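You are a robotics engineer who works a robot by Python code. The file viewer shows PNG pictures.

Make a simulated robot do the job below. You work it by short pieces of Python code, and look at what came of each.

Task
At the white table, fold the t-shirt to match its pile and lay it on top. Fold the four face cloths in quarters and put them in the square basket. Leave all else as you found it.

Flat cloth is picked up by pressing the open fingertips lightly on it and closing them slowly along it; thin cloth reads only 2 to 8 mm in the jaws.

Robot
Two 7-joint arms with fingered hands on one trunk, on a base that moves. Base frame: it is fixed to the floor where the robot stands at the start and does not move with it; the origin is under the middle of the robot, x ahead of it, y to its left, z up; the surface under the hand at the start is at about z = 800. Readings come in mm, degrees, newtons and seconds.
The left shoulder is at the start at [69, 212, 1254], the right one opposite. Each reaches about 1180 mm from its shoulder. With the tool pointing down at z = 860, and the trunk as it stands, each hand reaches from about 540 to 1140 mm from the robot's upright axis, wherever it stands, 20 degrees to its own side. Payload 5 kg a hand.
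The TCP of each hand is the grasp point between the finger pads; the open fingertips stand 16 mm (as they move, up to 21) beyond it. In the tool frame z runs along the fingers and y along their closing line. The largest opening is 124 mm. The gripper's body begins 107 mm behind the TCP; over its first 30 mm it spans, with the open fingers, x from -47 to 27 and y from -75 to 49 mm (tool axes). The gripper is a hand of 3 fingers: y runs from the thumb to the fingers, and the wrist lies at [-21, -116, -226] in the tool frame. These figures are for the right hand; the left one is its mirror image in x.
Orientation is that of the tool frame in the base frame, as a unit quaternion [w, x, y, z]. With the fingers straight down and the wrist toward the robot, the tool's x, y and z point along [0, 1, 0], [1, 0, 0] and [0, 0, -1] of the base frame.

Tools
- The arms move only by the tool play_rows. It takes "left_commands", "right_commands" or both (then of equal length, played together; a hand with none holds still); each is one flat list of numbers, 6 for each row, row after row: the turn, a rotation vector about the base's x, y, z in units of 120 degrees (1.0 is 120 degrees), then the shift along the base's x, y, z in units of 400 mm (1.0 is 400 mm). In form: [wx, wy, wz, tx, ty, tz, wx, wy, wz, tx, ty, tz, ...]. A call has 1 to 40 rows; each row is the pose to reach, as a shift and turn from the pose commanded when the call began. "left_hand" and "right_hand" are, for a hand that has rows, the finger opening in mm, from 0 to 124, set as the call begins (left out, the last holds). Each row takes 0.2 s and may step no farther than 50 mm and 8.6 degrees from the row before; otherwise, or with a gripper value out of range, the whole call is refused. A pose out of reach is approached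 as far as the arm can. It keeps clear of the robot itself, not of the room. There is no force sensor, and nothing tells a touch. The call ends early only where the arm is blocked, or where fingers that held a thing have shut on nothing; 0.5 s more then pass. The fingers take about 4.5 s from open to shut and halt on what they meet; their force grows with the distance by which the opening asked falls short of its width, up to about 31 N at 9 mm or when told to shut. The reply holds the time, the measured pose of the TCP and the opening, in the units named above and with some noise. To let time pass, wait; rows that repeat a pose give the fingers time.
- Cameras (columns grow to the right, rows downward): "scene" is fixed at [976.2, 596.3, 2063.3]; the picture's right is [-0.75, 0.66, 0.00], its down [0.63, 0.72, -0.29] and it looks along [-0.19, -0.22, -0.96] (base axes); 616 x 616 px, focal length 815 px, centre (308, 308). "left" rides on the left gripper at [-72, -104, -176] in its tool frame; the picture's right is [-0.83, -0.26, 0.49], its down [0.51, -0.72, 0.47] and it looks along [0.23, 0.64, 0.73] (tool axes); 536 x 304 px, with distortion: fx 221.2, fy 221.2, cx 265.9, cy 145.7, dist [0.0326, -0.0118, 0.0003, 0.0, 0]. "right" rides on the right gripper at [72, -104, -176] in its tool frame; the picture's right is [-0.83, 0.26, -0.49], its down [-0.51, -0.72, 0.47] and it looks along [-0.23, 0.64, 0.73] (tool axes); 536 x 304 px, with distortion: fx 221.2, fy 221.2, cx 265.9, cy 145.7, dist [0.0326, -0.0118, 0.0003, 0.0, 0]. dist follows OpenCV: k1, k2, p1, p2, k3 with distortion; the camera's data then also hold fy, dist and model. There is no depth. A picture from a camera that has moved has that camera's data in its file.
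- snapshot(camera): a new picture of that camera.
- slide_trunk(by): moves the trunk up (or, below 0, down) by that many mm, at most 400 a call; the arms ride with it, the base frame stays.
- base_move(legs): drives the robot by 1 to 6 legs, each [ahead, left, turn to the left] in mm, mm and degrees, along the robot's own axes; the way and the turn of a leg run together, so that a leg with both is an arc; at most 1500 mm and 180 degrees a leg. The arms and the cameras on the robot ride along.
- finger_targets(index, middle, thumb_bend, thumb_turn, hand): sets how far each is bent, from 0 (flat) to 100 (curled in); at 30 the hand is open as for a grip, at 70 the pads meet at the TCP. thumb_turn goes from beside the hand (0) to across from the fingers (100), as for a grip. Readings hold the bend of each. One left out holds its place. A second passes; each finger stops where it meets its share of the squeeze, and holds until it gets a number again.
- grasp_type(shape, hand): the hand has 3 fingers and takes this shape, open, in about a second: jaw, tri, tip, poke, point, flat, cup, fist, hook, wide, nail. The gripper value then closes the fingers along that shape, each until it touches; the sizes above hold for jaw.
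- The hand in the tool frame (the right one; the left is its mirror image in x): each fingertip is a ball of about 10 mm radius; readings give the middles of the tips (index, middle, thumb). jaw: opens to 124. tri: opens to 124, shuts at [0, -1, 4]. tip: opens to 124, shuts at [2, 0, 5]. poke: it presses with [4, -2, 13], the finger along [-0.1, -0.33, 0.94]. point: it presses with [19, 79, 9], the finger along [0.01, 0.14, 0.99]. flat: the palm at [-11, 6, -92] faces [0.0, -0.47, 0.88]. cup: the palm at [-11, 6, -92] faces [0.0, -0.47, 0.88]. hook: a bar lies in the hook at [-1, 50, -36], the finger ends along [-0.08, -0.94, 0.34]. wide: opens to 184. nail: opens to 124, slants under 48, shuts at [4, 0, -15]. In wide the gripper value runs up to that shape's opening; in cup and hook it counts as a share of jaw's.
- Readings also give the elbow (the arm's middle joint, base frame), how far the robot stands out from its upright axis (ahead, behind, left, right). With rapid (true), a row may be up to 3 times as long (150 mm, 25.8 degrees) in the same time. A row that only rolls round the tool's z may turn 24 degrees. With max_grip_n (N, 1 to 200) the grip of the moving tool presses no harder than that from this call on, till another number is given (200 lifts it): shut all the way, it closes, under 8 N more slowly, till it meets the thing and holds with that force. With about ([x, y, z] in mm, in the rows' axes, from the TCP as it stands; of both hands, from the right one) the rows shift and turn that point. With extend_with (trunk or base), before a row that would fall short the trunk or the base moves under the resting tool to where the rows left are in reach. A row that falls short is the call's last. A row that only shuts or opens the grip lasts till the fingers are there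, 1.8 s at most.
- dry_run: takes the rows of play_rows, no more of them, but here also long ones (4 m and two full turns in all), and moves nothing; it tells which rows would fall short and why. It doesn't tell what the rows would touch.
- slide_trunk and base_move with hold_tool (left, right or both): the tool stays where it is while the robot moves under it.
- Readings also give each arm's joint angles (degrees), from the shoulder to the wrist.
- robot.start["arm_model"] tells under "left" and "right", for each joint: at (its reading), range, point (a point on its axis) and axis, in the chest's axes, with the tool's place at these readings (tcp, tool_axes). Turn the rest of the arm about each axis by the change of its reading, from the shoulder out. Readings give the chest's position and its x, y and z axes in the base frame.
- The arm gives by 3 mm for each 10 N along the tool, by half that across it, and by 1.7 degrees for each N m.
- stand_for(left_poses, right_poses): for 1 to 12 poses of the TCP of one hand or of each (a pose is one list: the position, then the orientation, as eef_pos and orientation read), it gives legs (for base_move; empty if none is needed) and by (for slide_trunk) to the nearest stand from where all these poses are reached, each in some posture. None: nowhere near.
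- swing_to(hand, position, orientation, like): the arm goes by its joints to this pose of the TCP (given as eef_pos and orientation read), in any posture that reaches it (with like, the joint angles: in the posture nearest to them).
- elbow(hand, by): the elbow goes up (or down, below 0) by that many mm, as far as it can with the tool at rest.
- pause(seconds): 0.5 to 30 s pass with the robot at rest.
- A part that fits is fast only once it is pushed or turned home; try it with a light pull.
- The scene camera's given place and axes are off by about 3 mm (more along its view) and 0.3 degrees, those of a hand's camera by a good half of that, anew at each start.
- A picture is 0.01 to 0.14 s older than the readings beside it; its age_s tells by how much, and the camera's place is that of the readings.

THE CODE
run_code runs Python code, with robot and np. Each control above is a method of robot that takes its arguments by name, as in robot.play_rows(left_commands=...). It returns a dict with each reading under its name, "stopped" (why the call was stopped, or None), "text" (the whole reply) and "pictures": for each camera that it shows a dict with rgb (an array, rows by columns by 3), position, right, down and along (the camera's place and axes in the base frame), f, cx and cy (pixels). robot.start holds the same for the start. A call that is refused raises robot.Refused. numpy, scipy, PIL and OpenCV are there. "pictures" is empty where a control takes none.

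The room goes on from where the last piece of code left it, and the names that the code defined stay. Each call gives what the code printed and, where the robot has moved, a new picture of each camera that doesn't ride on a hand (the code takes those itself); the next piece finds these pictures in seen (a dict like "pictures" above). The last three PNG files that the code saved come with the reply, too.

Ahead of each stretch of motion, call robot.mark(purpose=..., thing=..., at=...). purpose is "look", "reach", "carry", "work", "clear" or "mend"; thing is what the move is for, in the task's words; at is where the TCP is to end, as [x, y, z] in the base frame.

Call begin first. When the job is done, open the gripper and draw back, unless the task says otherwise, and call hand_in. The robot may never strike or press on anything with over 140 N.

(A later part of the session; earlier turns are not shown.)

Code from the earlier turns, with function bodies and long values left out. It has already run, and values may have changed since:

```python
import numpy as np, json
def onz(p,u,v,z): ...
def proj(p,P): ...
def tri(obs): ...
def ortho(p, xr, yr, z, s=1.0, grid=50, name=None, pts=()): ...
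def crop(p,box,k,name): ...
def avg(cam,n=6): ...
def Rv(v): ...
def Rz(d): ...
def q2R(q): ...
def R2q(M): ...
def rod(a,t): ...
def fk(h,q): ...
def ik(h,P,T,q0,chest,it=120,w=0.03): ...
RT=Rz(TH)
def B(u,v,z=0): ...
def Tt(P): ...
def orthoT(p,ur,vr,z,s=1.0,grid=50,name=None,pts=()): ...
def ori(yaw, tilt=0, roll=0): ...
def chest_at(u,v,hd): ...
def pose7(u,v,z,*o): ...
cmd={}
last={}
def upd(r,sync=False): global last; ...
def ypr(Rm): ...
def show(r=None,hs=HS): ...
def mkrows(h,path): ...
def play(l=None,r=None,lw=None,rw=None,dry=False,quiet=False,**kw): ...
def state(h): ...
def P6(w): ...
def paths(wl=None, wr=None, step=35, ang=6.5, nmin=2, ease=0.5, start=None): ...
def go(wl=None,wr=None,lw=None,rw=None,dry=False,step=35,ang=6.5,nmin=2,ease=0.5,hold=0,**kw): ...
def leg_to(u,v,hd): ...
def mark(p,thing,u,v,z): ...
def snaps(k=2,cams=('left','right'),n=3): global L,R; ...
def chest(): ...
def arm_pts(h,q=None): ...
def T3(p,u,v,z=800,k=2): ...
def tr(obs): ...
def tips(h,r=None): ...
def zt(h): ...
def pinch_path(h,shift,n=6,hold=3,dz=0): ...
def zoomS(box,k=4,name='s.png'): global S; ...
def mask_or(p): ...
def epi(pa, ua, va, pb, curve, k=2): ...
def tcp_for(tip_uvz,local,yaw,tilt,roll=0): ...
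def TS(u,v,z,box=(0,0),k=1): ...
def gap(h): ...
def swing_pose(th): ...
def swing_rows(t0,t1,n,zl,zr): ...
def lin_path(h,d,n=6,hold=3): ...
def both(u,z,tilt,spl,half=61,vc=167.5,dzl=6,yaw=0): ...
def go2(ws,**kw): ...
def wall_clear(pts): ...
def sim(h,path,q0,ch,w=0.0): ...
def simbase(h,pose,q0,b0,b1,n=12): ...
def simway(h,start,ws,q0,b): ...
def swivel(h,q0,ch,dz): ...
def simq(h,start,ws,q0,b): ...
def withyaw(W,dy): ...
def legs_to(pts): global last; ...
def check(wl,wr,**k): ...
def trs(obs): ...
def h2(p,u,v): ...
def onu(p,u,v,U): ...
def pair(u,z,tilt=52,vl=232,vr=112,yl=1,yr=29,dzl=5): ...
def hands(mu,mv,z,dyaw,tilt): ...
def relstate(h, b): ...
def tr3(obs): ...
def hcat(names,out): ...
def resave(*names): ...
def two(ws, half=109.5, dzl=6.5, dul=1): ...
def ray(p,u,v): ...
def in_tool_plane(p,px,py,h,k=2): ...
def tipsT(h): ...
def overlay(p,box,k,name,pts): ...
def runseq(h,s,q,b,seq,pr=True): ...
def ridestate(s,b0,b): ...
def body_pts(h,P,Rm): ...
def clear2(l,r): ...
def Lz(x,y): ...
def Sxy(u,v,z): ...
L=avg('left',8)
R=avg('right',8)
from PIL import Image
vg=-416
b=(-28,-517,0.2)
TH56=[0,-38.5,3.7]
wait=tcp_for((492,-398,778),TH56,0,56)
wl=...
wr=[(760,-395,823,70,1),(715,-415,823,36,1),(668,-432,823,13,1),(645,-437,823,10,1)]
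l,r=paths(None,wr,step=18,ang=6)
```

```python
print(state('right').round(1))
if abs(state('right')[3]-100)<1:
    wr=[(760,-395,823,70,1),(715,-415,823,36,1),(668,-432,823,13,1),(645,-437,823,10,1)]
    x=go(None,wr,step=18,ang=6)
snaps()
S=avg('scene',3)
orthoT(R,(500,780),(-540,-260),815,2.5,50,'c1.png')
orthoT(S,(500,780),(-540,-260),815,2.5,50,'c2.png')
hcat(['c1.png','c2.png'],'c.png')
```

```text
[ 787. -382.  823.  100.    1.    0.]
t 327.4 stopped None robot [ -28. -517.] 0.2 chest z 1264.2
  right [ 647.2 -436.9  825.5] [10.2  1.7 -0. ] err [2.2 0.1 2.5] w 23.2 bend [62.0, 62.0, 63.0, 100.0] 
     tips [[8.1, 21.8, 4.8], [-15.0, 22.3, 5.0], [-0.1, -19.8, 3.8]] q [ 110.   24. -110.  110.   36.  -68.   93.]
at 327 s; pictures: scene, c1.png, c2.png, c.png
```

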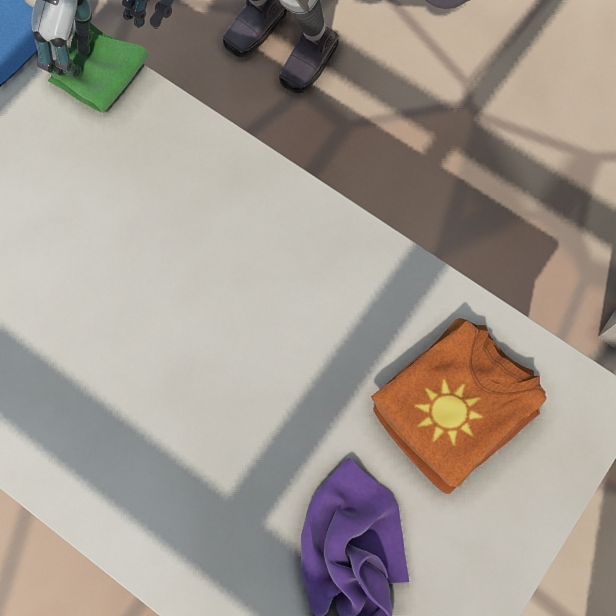

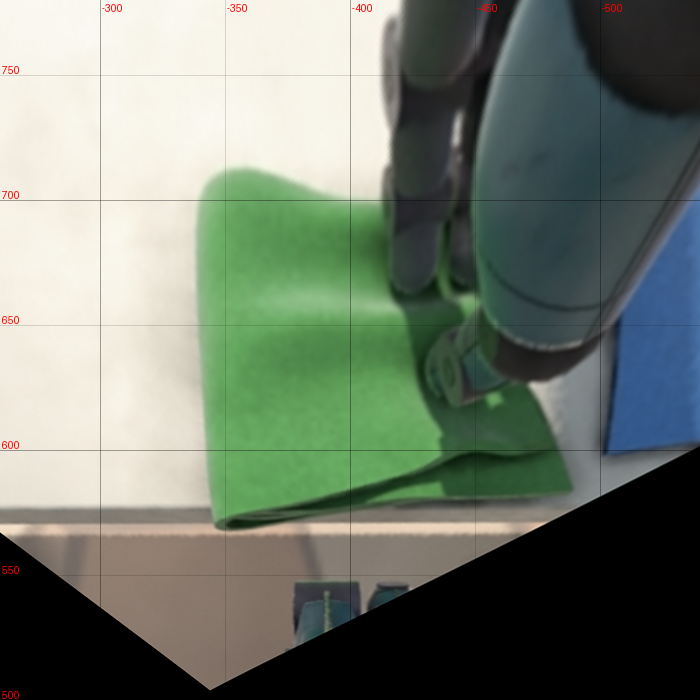

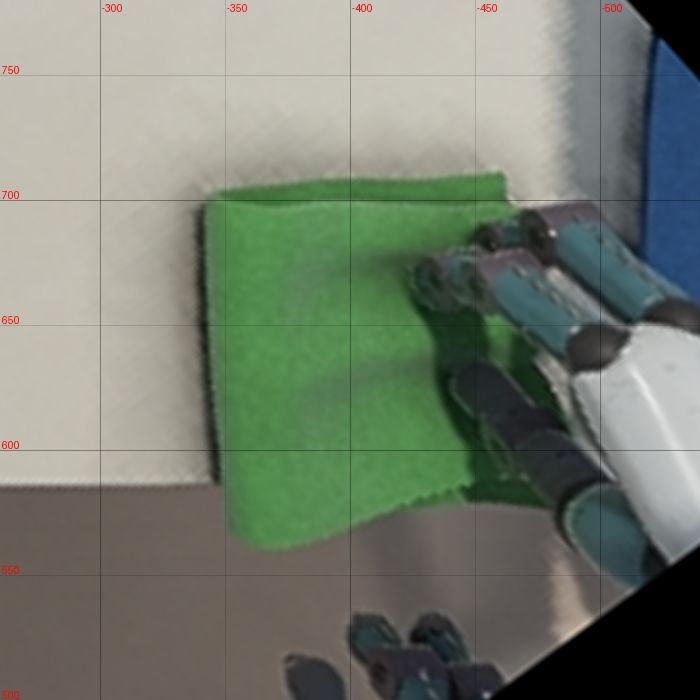

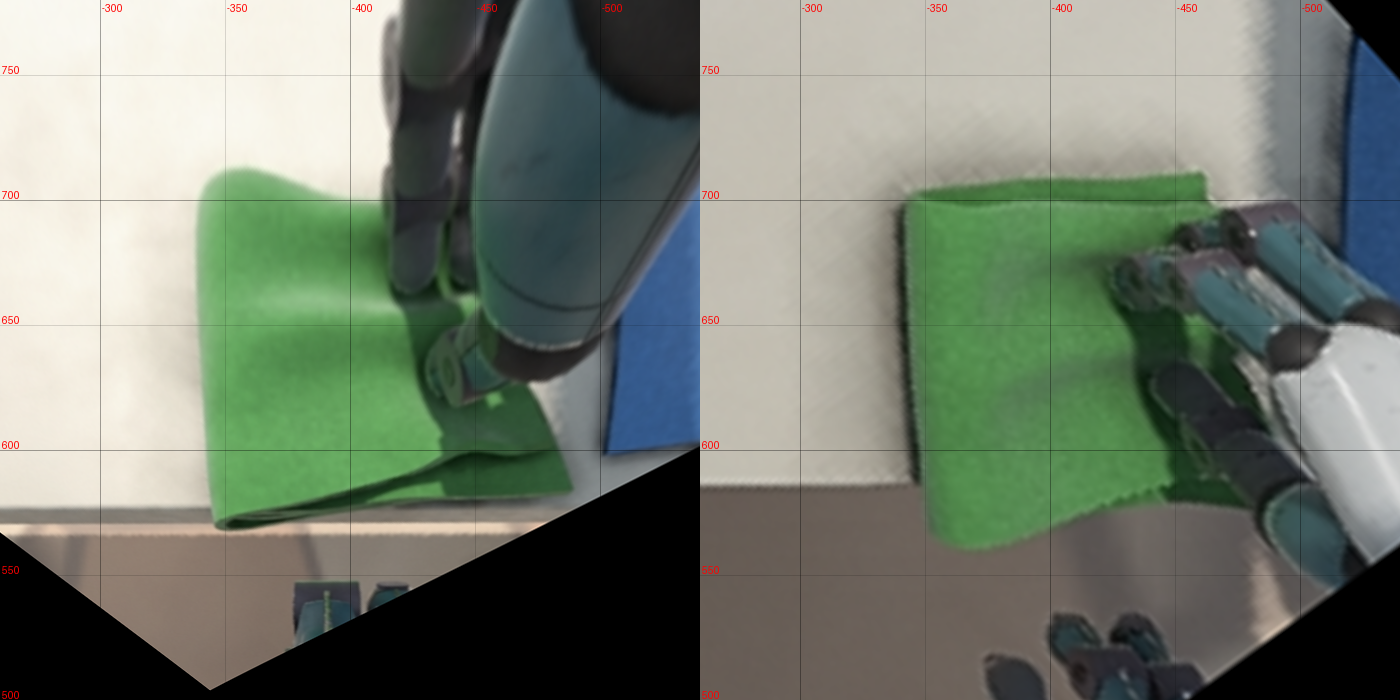

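```python
vg=-388
pre=tcp_for((520,vg,775),TH56,0,57)
wr=[(622,-437,823.5,7,1)]
l,r=paths([pre],wr,step=9); print(clear2(l,r),len(r))
x=go([pre],wr,step=9)
print(tipsT('left').round(1),tipsT('right').round(1))
snaps()
S=avg('scene',3)
orthoT(R,(500,780),(-540,-260),815,2.5,50,'c1.png')
orthoT(S,(500,780),(-540,-260),815,2.5,50,'c2.png')
hcat(['c1.png','c2.png'],'c.png')
overlay(L,(150,60,400,304),4,'a.png',tips('left'))
Image.open('right.png').save('right.png')
```

```text
30 4
t 328.7 stopped None robot [ -28. -517.] 0.2 chest z 1264.1
  left [ 538.6 -388.9  809.3] [ 0.1 57.1 -0.2] err [ 0.7 -0.9 -0. ] w 54.6 bend [52.0, 52.0, 53.0, 100.0] 
     tips [[-8.6, 37.4, 4.8], [14.5, 37.3, 5.2], [-0.2, -38.6, 2.3]] q [ 61.  51. -96. 125. -63. -85. 106.]
  right [ 623.6 -437.4  825.9] [7.1 1.3 0.1] err [ 1.6 -0.4  2.4] w 23.3 bend [62.0, 62.0, 63.0, 100.0] 
     tips [[8.1, 21.8, 4.8], [-15.0, 22.3, 5.0], [-0.1, -19.8, 3.8]] q [ 109.   24. -109.  112.   35.  -73.   97.]
[[ 562.9 -397.5  838.1]
 [ 563.2 -374.4  837.8]
 [ 519.6 -389.1  775.6]] [[ 644.3 -426.7  821.6]
 [ 647.7 -449.5  821.4]
 [ 604.1 -440.   821.6]]
at 329 s; pictures: scene, c.png, a.png, right.png
```

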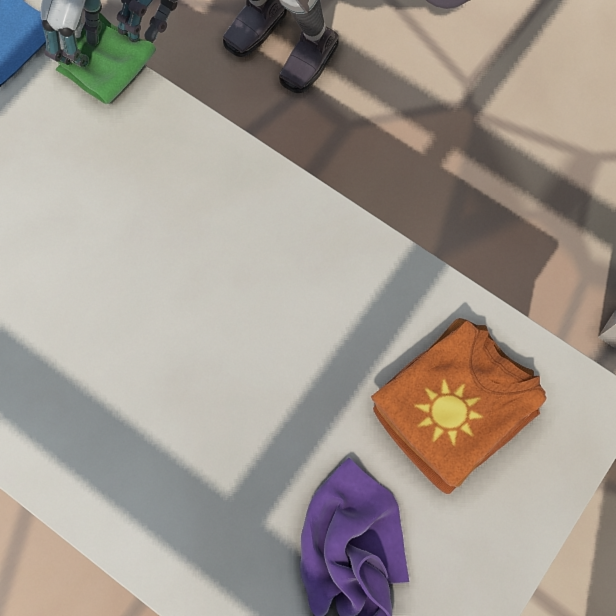

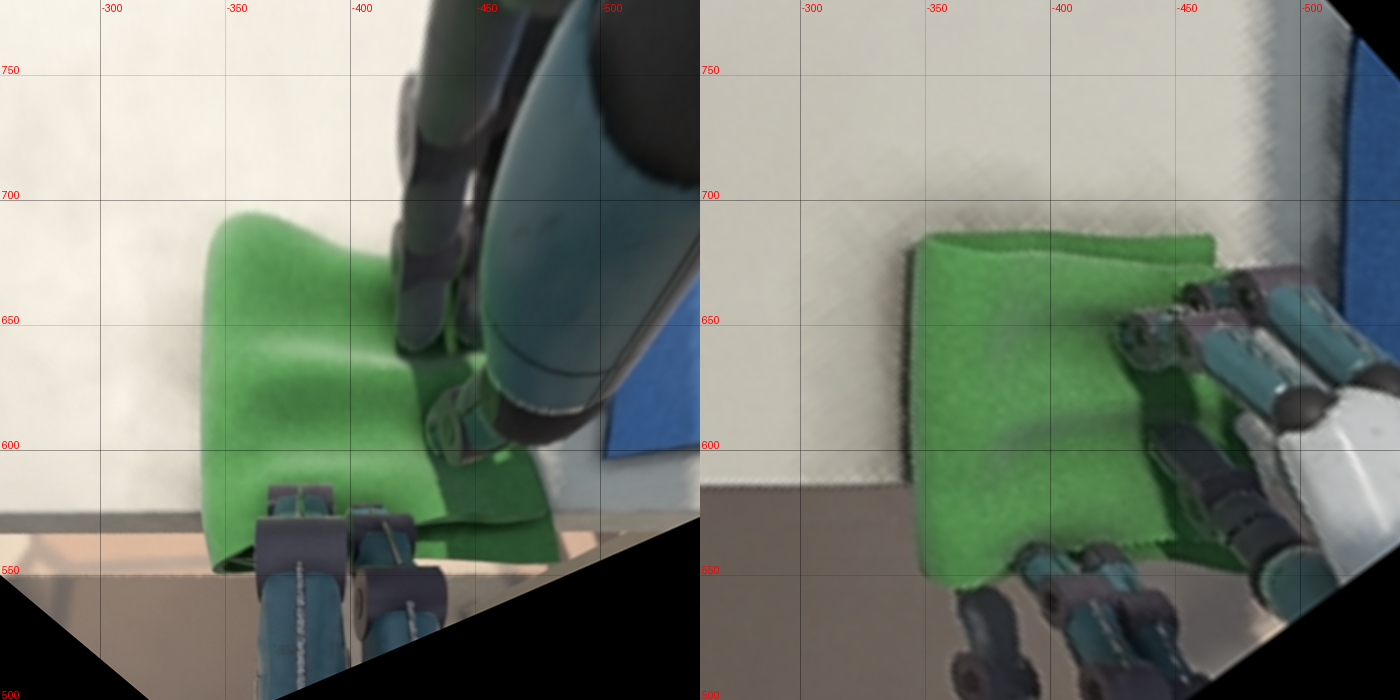

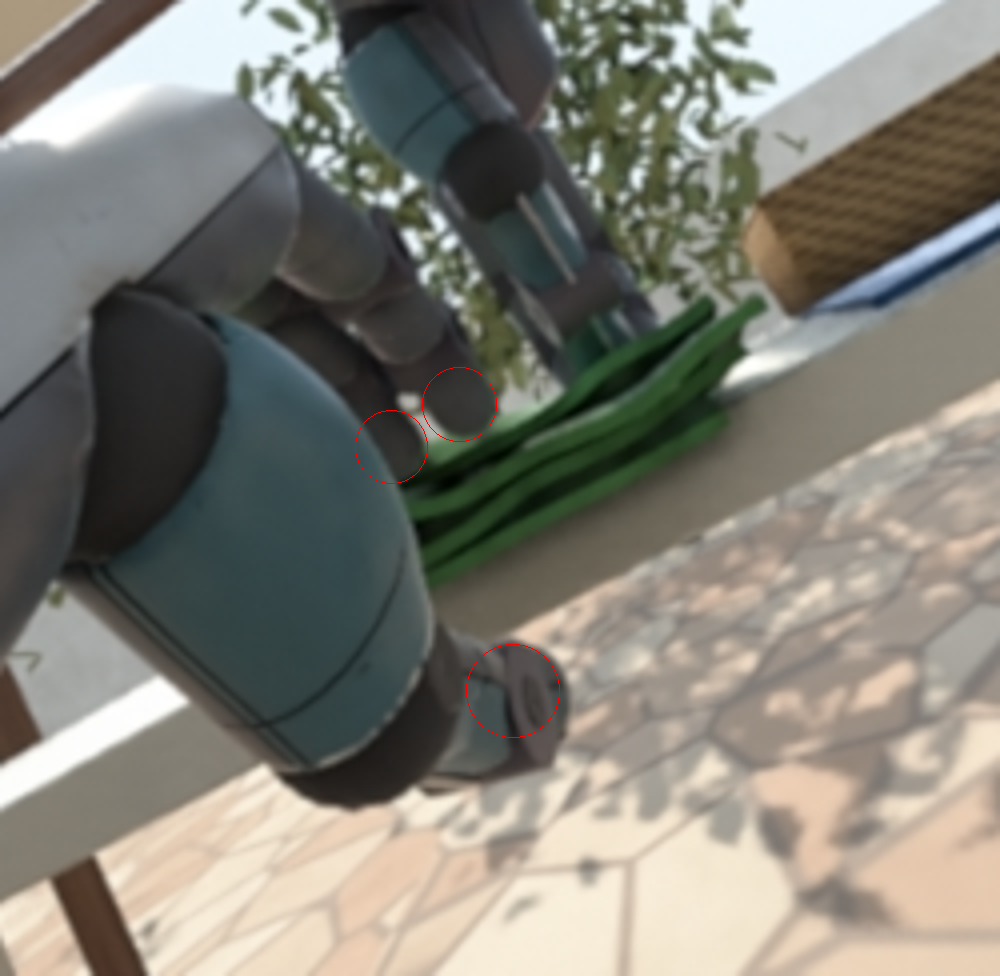

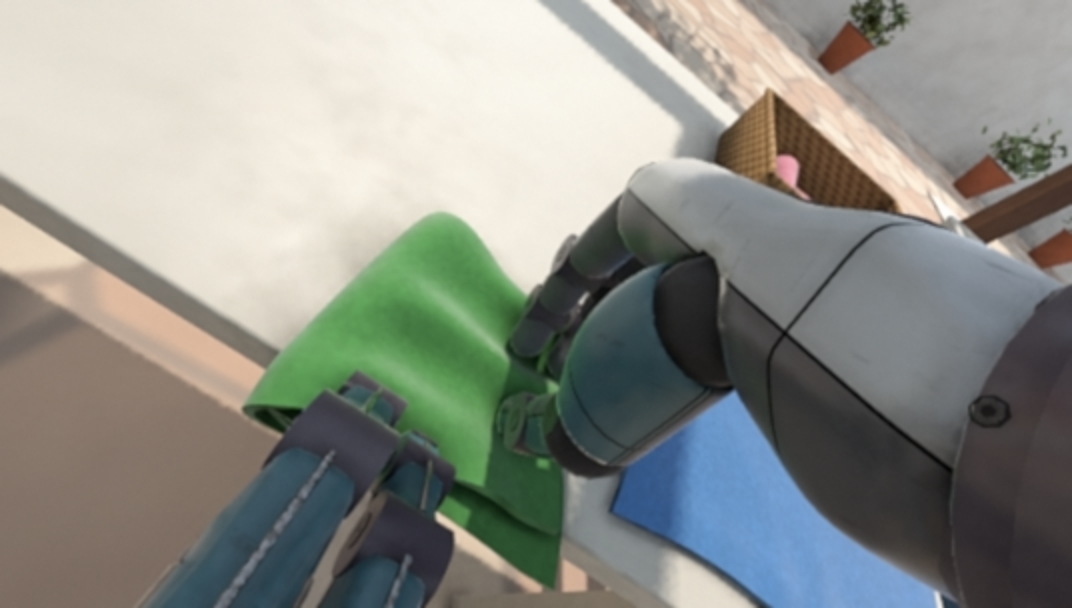

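```python
mark('reach','green face cloth: folded slab',585,vg,848)
x=go([tcp_for((530,vg,780),TH56,0,61),tcp_for((548,vg,782),TH56,0,62),tcp_for((563,vg,785),TH56,0,62)],step=14,quiet=True)
print(tipsT('left').round(1))
wl=[tcp_for((564,vg,787),TH56,0,62),tcp_for((565,vg,794),TH56,0,62),tcp_for((566,vg,803),TH56,0,62),tcp_for((571,vg,814),TH56,0,62)]
wr=[(623,-438,846,7,0),(632,-470,885,12,-2),(650,-560,925,25,-4),(655,-640,940,35,-5)]
l,r=paths(wl,wr); print(clear2(l,r),len(r))
x=go(wl,wr)
print(tipsT('left').round(1))
snaps()
S=avg('scene',3)
crop(R,(20,20,220,150),5,'b.png')
overlay(L,(150,60,400,304),4,'a.png',tips('left'))
orthoT(R,(500,780),(-540,-260),820,2.5,50,'c1.png')
orthoT(S,(500,780),(-540,-260),820,2.5,50,'c2.png')
hcat(['c1.png','c2.png'],'c.png')
Image.open('a.png').save('a.png');Image.open('b.png').save('b.png')
```

```text
[[ 600.8 -397.6  851.8]
 [ 601.1 -374.5  851.5]
 [ 562.6 -389.   786. ]]
10 8
t 331.9 stopped None robot [ -28. -517.] 0.2 chest z 1263.5
  left [ 587.  -388.8  849.9] [-0.3 61.6  0.1] err [ 1.2 -0.8  0.2] w 54.7 bend [52.0, 52.0, 53.0, 100.0] 
     tips [[-8.6, 37.4, 4.8], [14.5, 37.3, 5.2], [-0.2, -38.6, 2.3]] q [ 66.  51. -94. 123. -62. -84. 107.]
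  right [ 655.5 -640.8  939.6] [35.  -4.8 -0. ] err [ 0.5 -0.8 -0.4] w 31.5 bend [59.0, 60.0, 60.0, 100.0] 
     tips [[7.5, 25.5, 5.6], [-15.1, 25.7, 5.2], [0.5, -26.7, 3.7]] q [ 125.   51. -111.  115.   69.  -48.   39.]
[[ 609.  -397.5  880.5]
 [ 609.3 -374.4  880.2]
 [ 570.6 -388.9  814.9]]
at 332 s; pictures: scene, c.png, a.png, b.png
```

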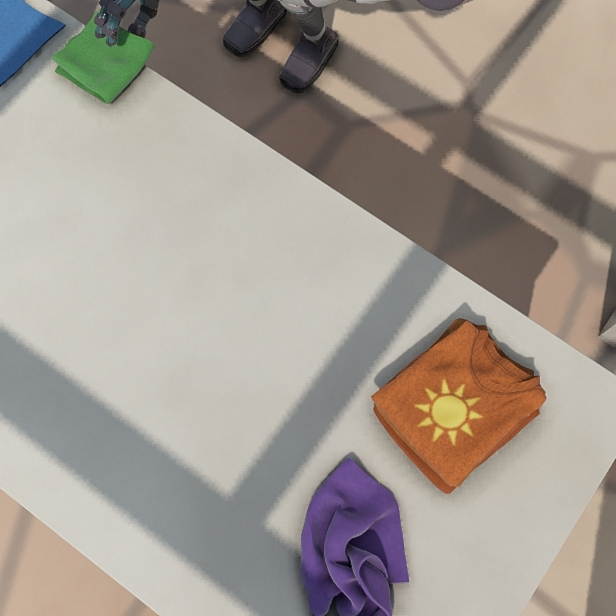

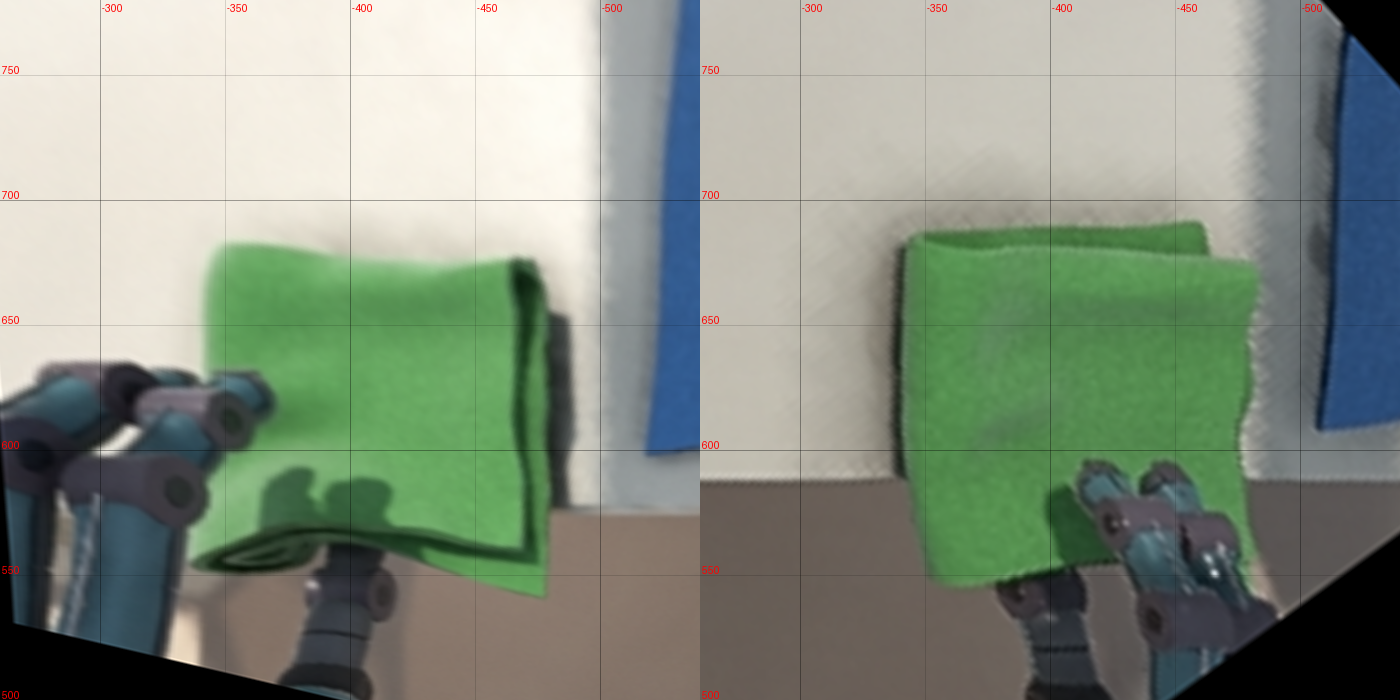

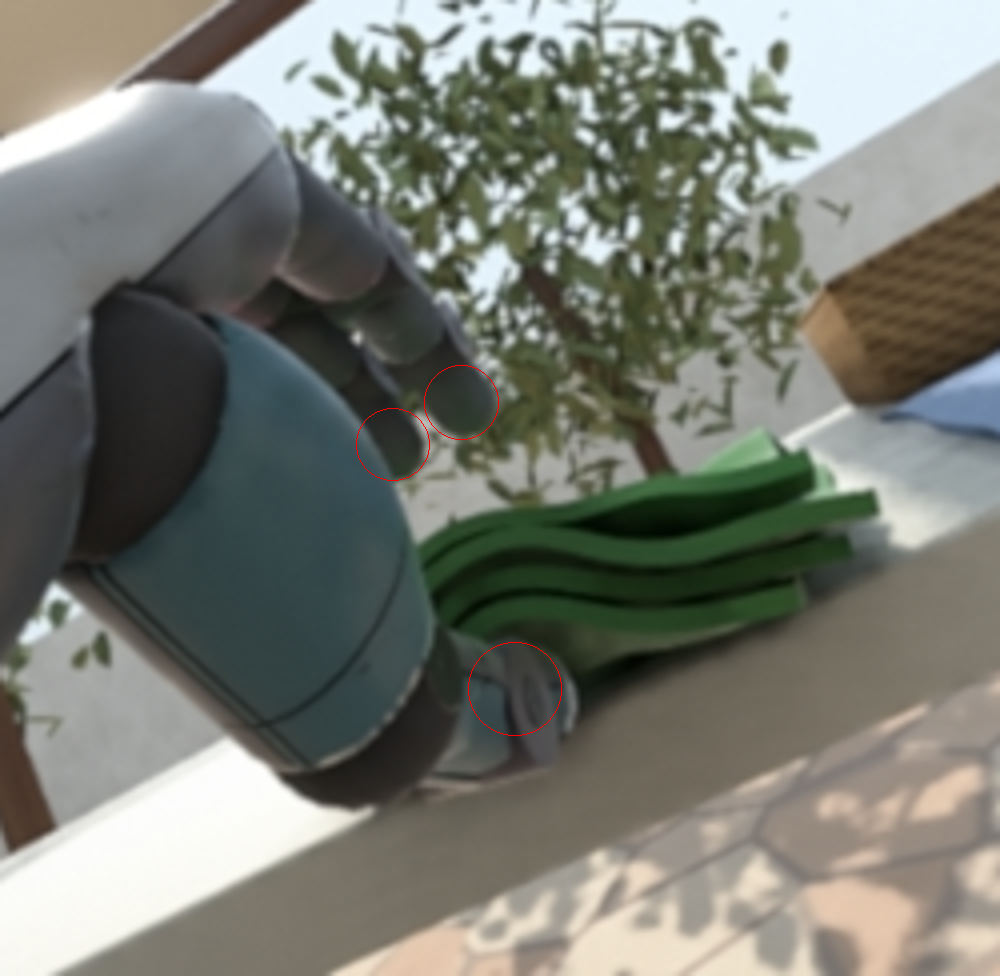

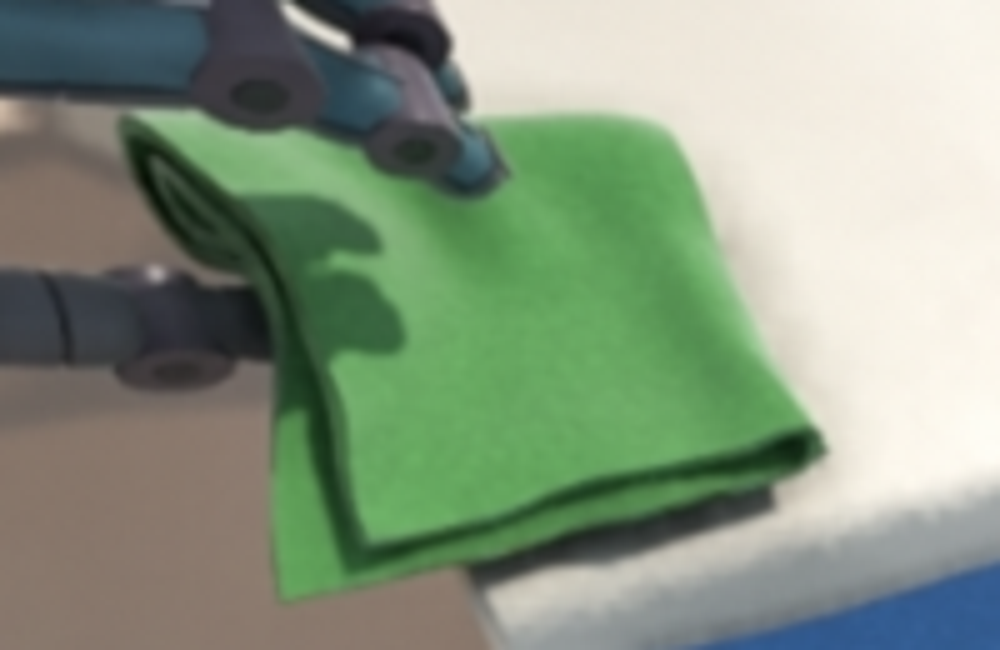

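```python
x=play(lin_path('left',[-5,1,-14],6,3),lw=0)
print(tipsT('left').round(1),gap('left'))
snaps()
crop(R,(20,20,220,150),5,'b.png')
overlay(L,(150,60,400,304),4,'a.png',tips('left'))
```

```text
t 334.3 stopped None robot [ -28. -517.] 0.2 chest z 1263.5
  left [ 581.  -387.3  835.7] [-0.3 61.6  0.1] err [ 0.2 -0.3 -0. ] w 0.0 bend [67.0, 70.0, 69.0, 100.0] 
     tips [[-8.5, 5.8, 7.0], [15.7, 6.7, 6.1], [-0.1, -24.3, 5.0]] q [ 64.  51. -94. 122. -64. -84. 108.]
[[ 589.9 -395.9  837.5]
 [ 589.6 -371.7  838.7]
 [ 573.9 -387.4  811.9]] [31.3 34.8]
at 335 s; pictures: scene, right.png, b.png, a.png
```

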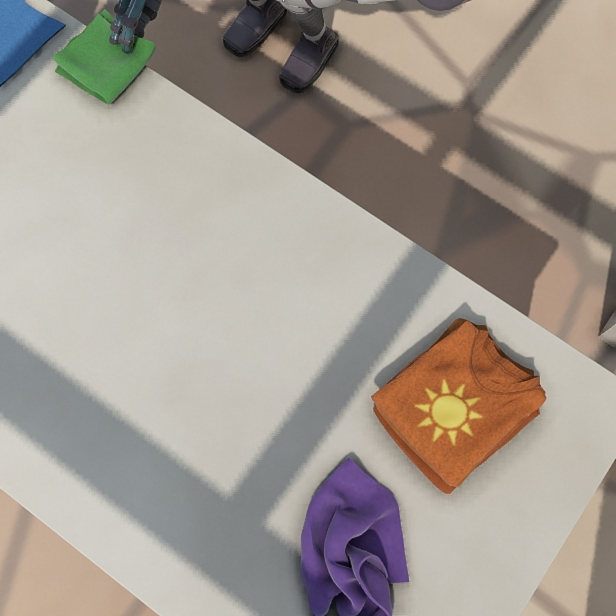

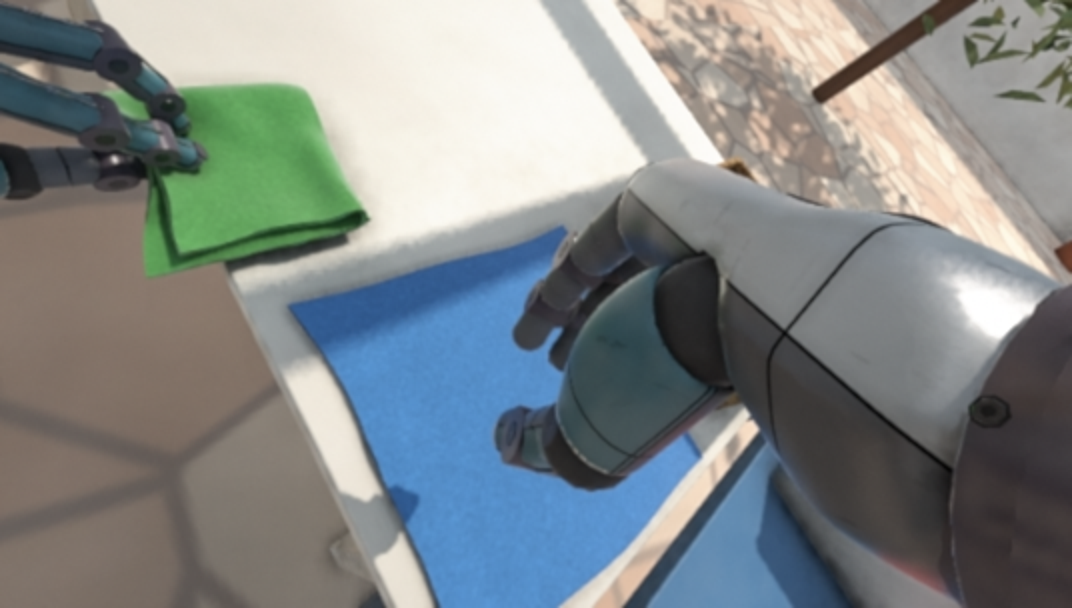

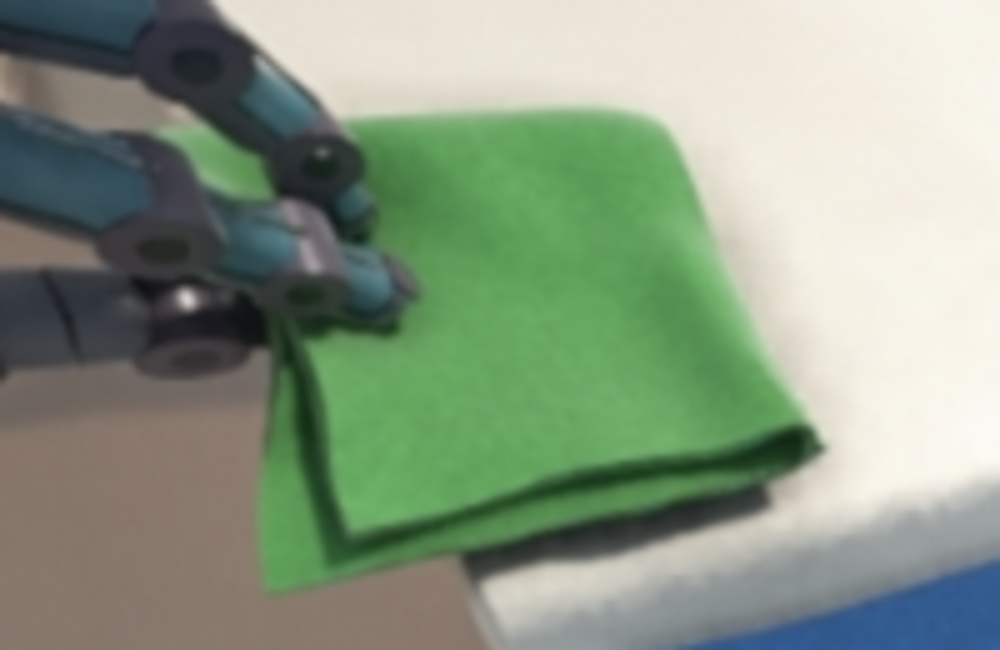

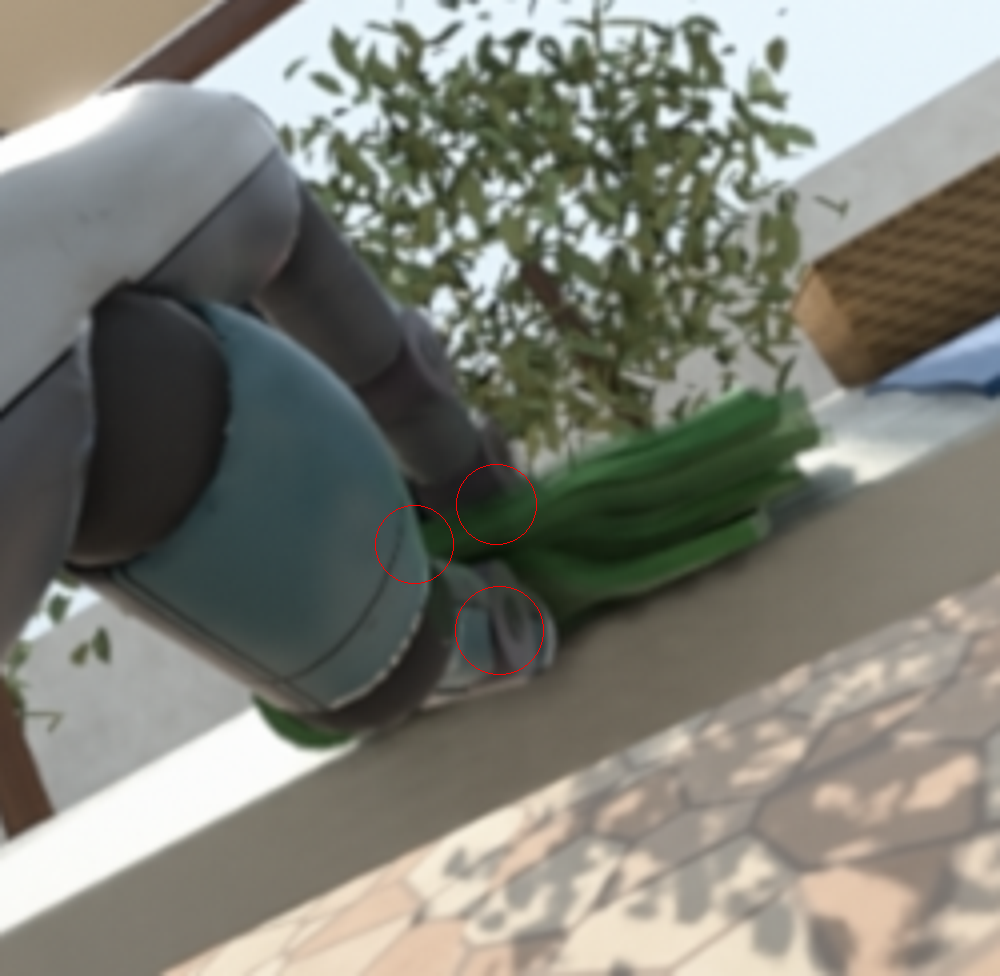

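```python
mark('carry','green face cloth',1000,-660,870)
w=[(586,vg,856,0,61),(615,-392,895,0,58),(680,-405,945,0,54),(740,-425,975,-1,52)]
wr=[(657,-645,941,35,-5),(662,-665,945,34,-4),(675,-715,955,30,0),(690,-770,965,25,5)]
check(w,wr); l,r=paths(w,wr); print(clear2(l,r))
x=go(w,wr,step=26)
print(gap('left'))
snaps()
S=avg('scene',3)
crop(S,(0,0,200,200),5,'c.png')
```

```text
left 7 err 0.0 wall 538 j4 128.0 q [ 82.  46. -82. 121. -28. -73.  93.] elb [ 338.   14. 1061.]
right 7 err 0.0 wall 1348 j4 115.0 q [ 125.   65. -111.  115.   63.  -41.   38.] elb [  270. -1150.  1279.]
cams 289
205
t 337.2 stopped None robot [ -28. -517.] 0.2 chest z 1264.0
  left [ 740.7 -425.5  975.2] [-1.1 52.1  0.3] err [ 0.7 -0.5  0.2] w 0.0 bend [70.0, 70.0, 70.0, 100.0] 
     tips [[-7.8, 5.5, 4.8], [12.9, 6.1, 6.7], [1.4, -20.2, 4.9]] q [ 83.  46. -83. 121. -28. -73.  93.]
  right [ 690.7 -770.6  965.4] [25.2  5.  -0.1] err [ 0.7 -0.6  0.4] w 31.5 bend [59.0, 60.0, 60.0, 100.0] 
     tips [[7.5, 25.5, 5.6], [-15.1, 25.7, 5.2], [0.5, -26.7, 3.7]] q [ 124.   65. -110.  115.   63.  -41.   38.]
[27.3 28.8]
at 339 s; pictures: scene, left.png, right.png, c.png
```

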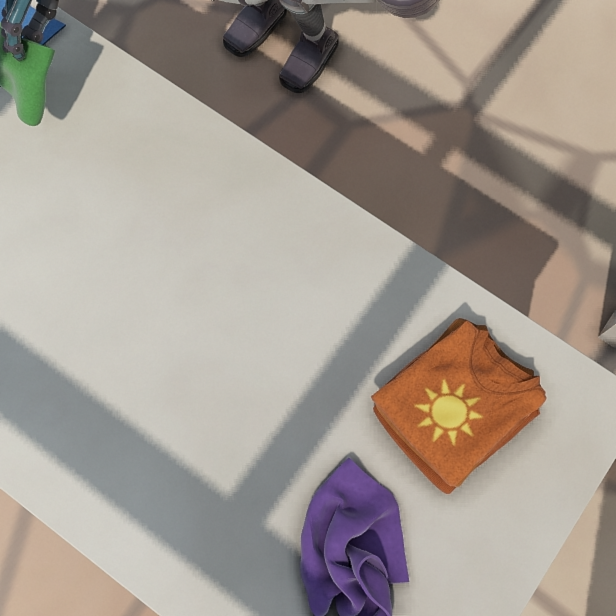

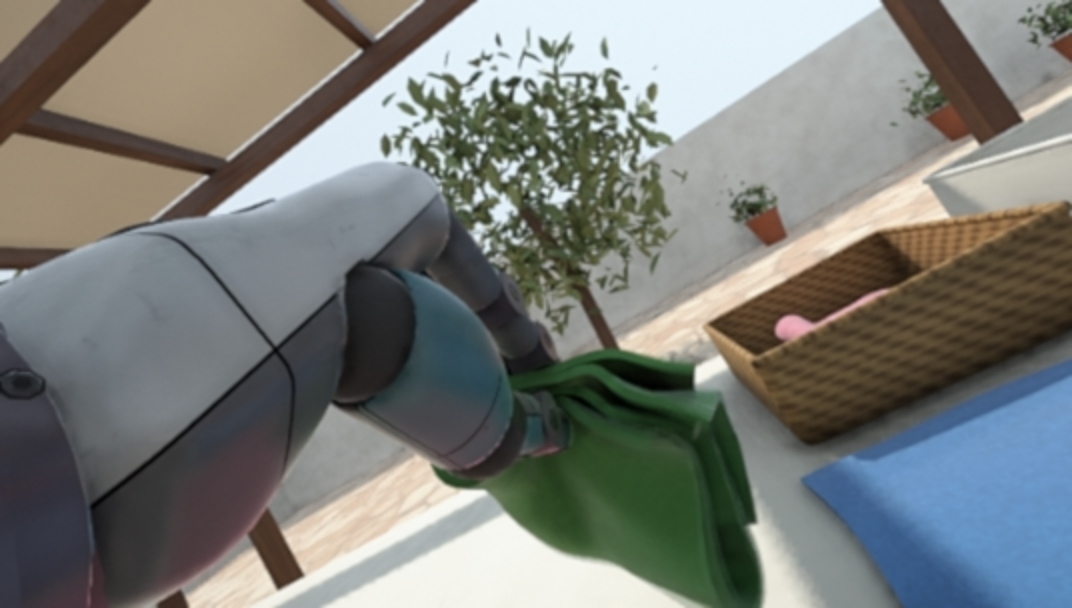

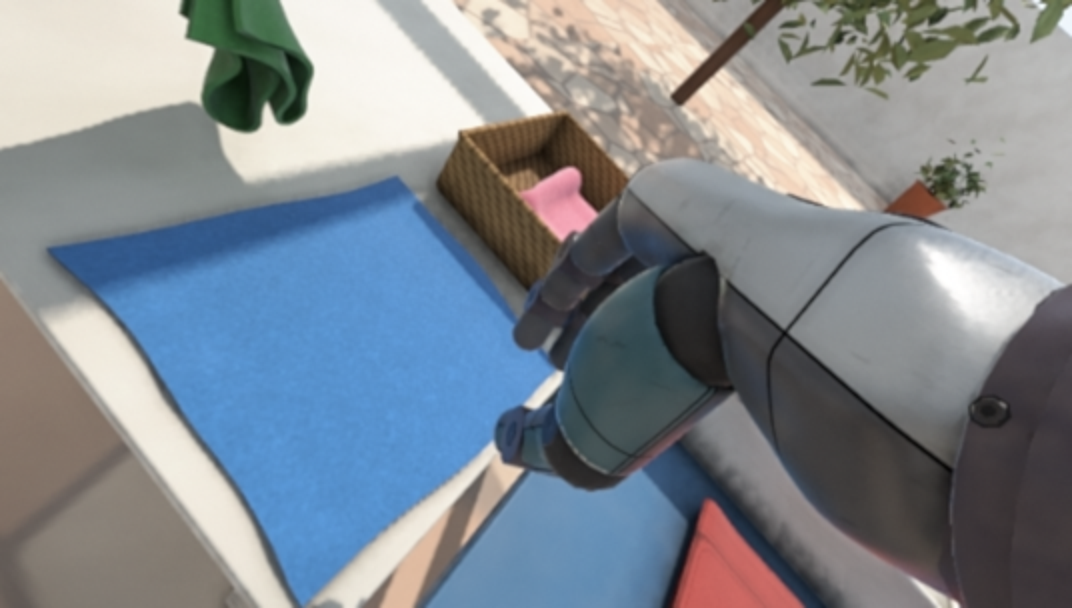

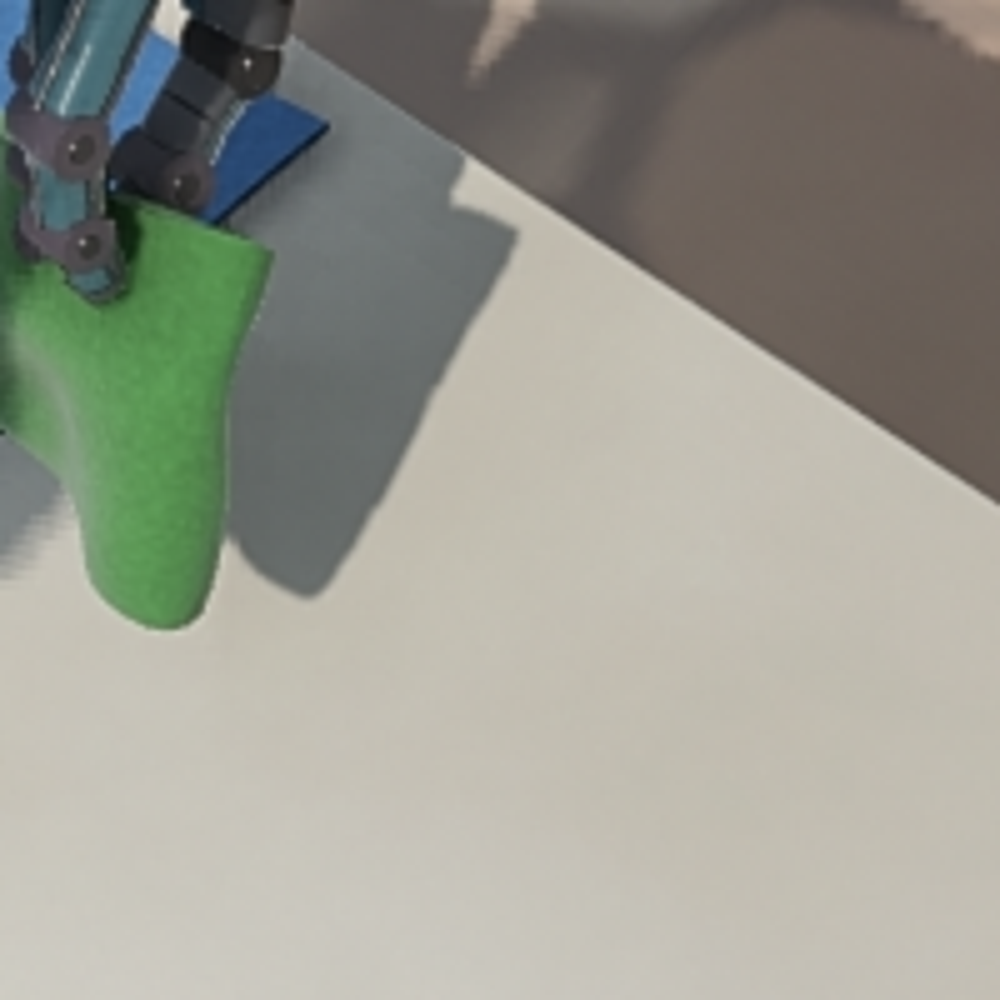

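```python
crop(R,(70,0,190,80),9,'a.png')
crop(L,(250,140,420,304),6,'b.png')
print('corner layer2',tr([(L,755,521),(R,233,55)]))
for nm,(px,py) in dict(low_tube=(245,131),up_tube=(292,123),upfar=(312,70),lownear=(203,100)).items():
    o=Tt(np.array(R['position'],float)); dv=RT.T@ray(R,(px-.5)/2,(py-.5)/2) if not isinstance(ray(R,1,1),tuple) else RT.T@ray(R,(px-.5)/2,(py-.5)/2)[1]
    print(nm,[ (o+dv*(v-o[1])/dv[1]).round().tolist() for v in (-480,-495,-510)])
for z in (900,920,940): print('rib',z,TS(165,625,z,(0,0),5),TS(270,250,975,(0,0),5))
print('basket',tr([(L,704,326),(R,567,113)]),tr([(L,757,358),(R,463,131)]),tr([(L,808,441),(R,440,186)]),tr([(L,790,316),(R,570,168)]))
```

```text
corner layer2 (array([ 720.7, -481.2,  900.6]), [10.5, 10.5])
low_tube [[737.0, -480.0, 844.0], [727.0, -495.0, 859.0], [717.0, -510.0, 875.0]]
up_tube [[775.0, -480.0, 846.0], [763.0, -495.0, 862.0], [751.0, -510.0, 877.0]]
upfar [[784.0, -480.0, 898.0], [771.0, -495.0, 911.0], [758.0, -510.0, 923.0]]
lownear [[706.0, -480.0, 876.0], [698.0, -495.0, 890.0], [689.0, -510.0, 904.0]]
rib 900 [ 810.6 -370.5  900. ] [ 711.9 -382.8  975. ]
rib 920 [ 815.3 -357.8  920. ] [ 711.9 -382.8  975. ]
rib 940 [ 820. -345.  940.] [ 711.9 -382.8  975. ]
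basket (array([1144. , -538.5,  874.7]), [8.6, 8.6]) (array([ 912.9, -543.4,  881.1]), [5.4, 5.4]) (array([ 922.6, -544.6,  800.7]), [7.4, 7.4]) (array([1068.8, -613.8,  858.1]), [5.4, 5.4])
at 339 s; pictures: a.png, b.png
```

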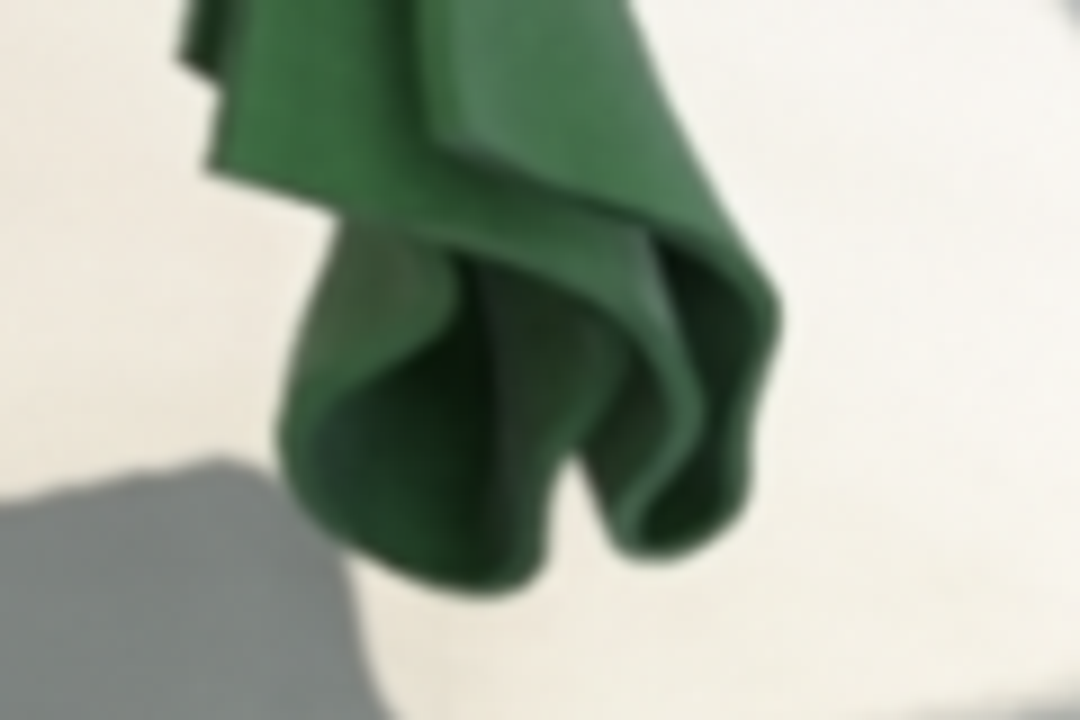

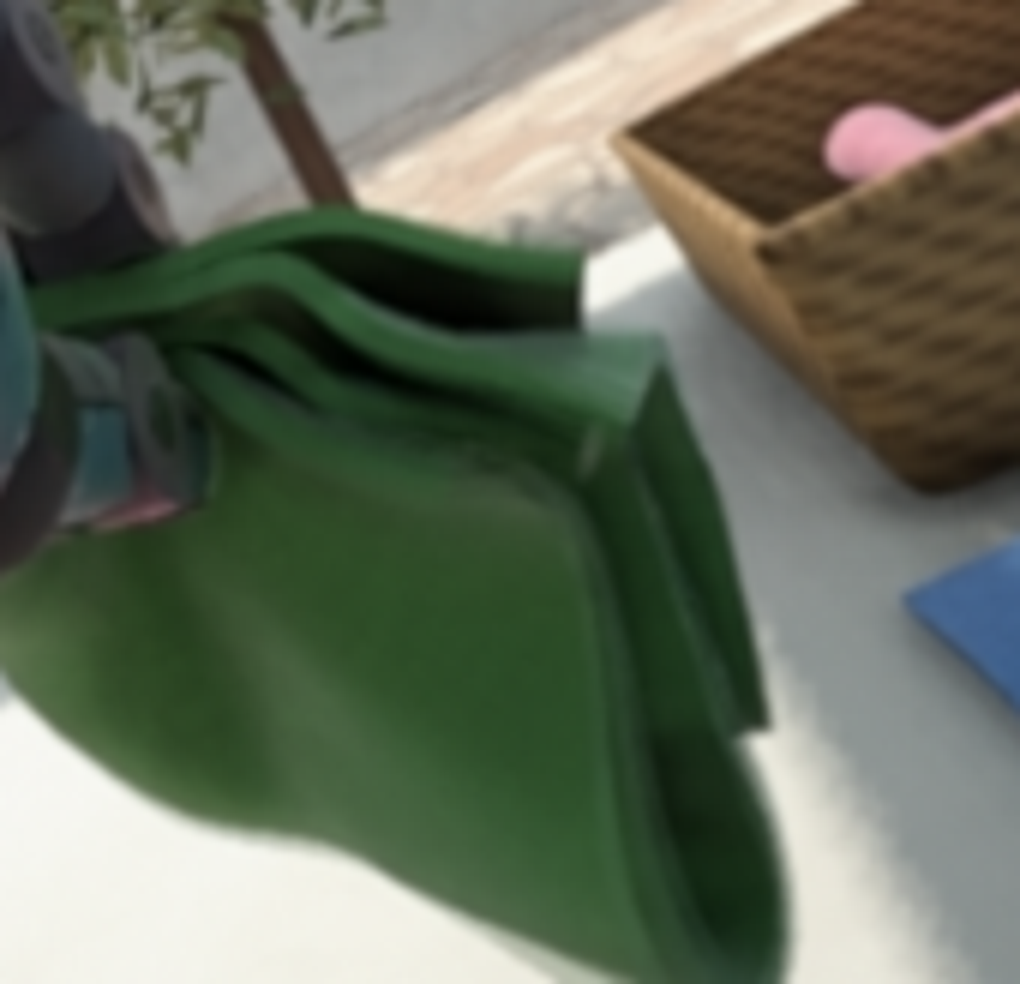

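```python
def camat(h,s):
    P,Rm=P6(np.r_[s,np.zeros(6-len(s))]); p=dict(R if h=='right' else L); P0,R0=np.array(last[h+'_eef_pos'],float),q2R(last[h+'_orientation'])
    M=Rm@R0.T
    p['position']=P+M@(np.array(p['position'])-P0)
    for k in ('right','down','along'): p[k]=M@np.array(p[k])
    return p
pts=[(922,-555,878),(1132,-555,878),(1132,-772,878),(922,-772,878),(1095,-737,830),(1000,-660,850)]
wl1=[(830,-490,1012,-2,52),(950,-590,1022,-3,52),(1060,-668,1012,-3,52),(1090,-682,985,-3,52)]
wl2=[(1093,-683,960,-3,52),(1072,-676,940,-3,48),(1042,-668,915,-3,42),(1016,-662,893,-3,35),(1004,-660,880,-3,28)]
for s in [(690,-770,965,25,5),(700,-830,965,5,5),(700,-820,1000,0,0),(720,-840,1000,0,-5),(700,-830,1020,0,-10)]:
    p=camat('right',s); print(s,[(proj(p,B(*q))*2).round().astype(int).tolist() for q in pts])
    l,_=paths(wl1+wl2,None); print('  clear',clear2(l,[P6(np.r_[s,0])]))
runseq('left',state('left'),np.array(last['left_joint angles']),b,[wl1,wl2]);
```

```text
(690, -770, 965, 25, 5) [[475, 134], [573, 113], [680, 228], [617, 290], [628, 239], [565, 206]]
  clear 45
(700, -830, 965, 5, 5) [[297, 52], [414, 9], [558, 124], [504, 205], [509, 147], [431, 123]]
  clear 82
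(700, -820, 1000, 0, 0) [[273, 65], [388, -8], [543, 107], [490, 206], [494, 133], [413, 121]]
  clear 78
(720, -840, 1000, 0, -5) [[242, 35], [375, -51], [542, 78], [476, 189], [490, 106], [399, 94]]
  clear 82
(700, -830, 1020, 0, -10) [[279, 26], [401, -71], [564, 58], [497, 174], [512, 87], [425, 78]]
  clear 83
   left [1090, -682, 985, -3, 52] [98.0, -6.0, -81.0, 35.0, -29.0, -39.0, 103.0] {'err': 0.0, 'j4': 119, 'j6': (-72, -38), 'j2': -6} [493.0, -387.0, 1111.0]
   left [1004, -660, 880, -3, 28] [93.0, 3.0, -77.0, 54.0, 4.0, -49.0, 73.0] {'err': 0.0, 'j4': 54, 'j6': (-49, -36), 'j2': -8} [487.0, -315.0, 1075.0]
at 339 s; pictures: none, as the robot has not moved
```

```python
wr=[(695,-800,980,14,5),(700,-822,997,3,5),(700,-825,1000,0,5),(700,-825,1000,0,5)]
d=go(wl1,wr,dry=True,step=30)
if 'every row is in reach' in d['text']:
    x=go(wl1,wr,step=30)
    print(gap('left'))
    snaps()
    crop(R,(110,0,310,130),6,'a.png')
```

```text
every row is in reach
left fingertips at the last pose, as now bent (base frame): [[1221.0, -437.0, 986.0], [1219.0, -416.0, 986.0], [1204.0, -431.0, 966.0]]
right fingertips at the last pose, as now bent (base frame): [[887.0, -641.0, 997.0], [892.0, -663.0, 997.0], [837.0, -660.0, 995.0]]
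t 342.2 stopped None robot [ -28. -517.] 0.2 chest z 1264.1
  left [1091.6 -682.7  985.6] [-3.5 52.   0.3] err [ 1.6 -0.7  0.6] w 0.0 bend [70.0, 70.0, 70.0, 100.0] 
     tips [[-7.8, 5.5, 4.8], [12.8, 5.0, 6.4], [0.4, -20.7, 5.3]] q [ 99.  -6. -85.  33. -27. -38. 106.]
  right [ 701.5 -826.1 1000.3] [0.1 5.1 0. ] err [ 1.5 -1.1  0.3] w 31.5 bend [59.0, 60.0, 60.0, 100.0] 
     tips [[7.5, 25.5, 5.6], [-15.1, 25.7, 5.2], [0.5, -26.7, 3.7]] q [ 126.   67. -108.  117.   52.  -57.   64.]
[27.5 28.6]
at 343 s; pictures: scene, left.png, right.png, a.png
```

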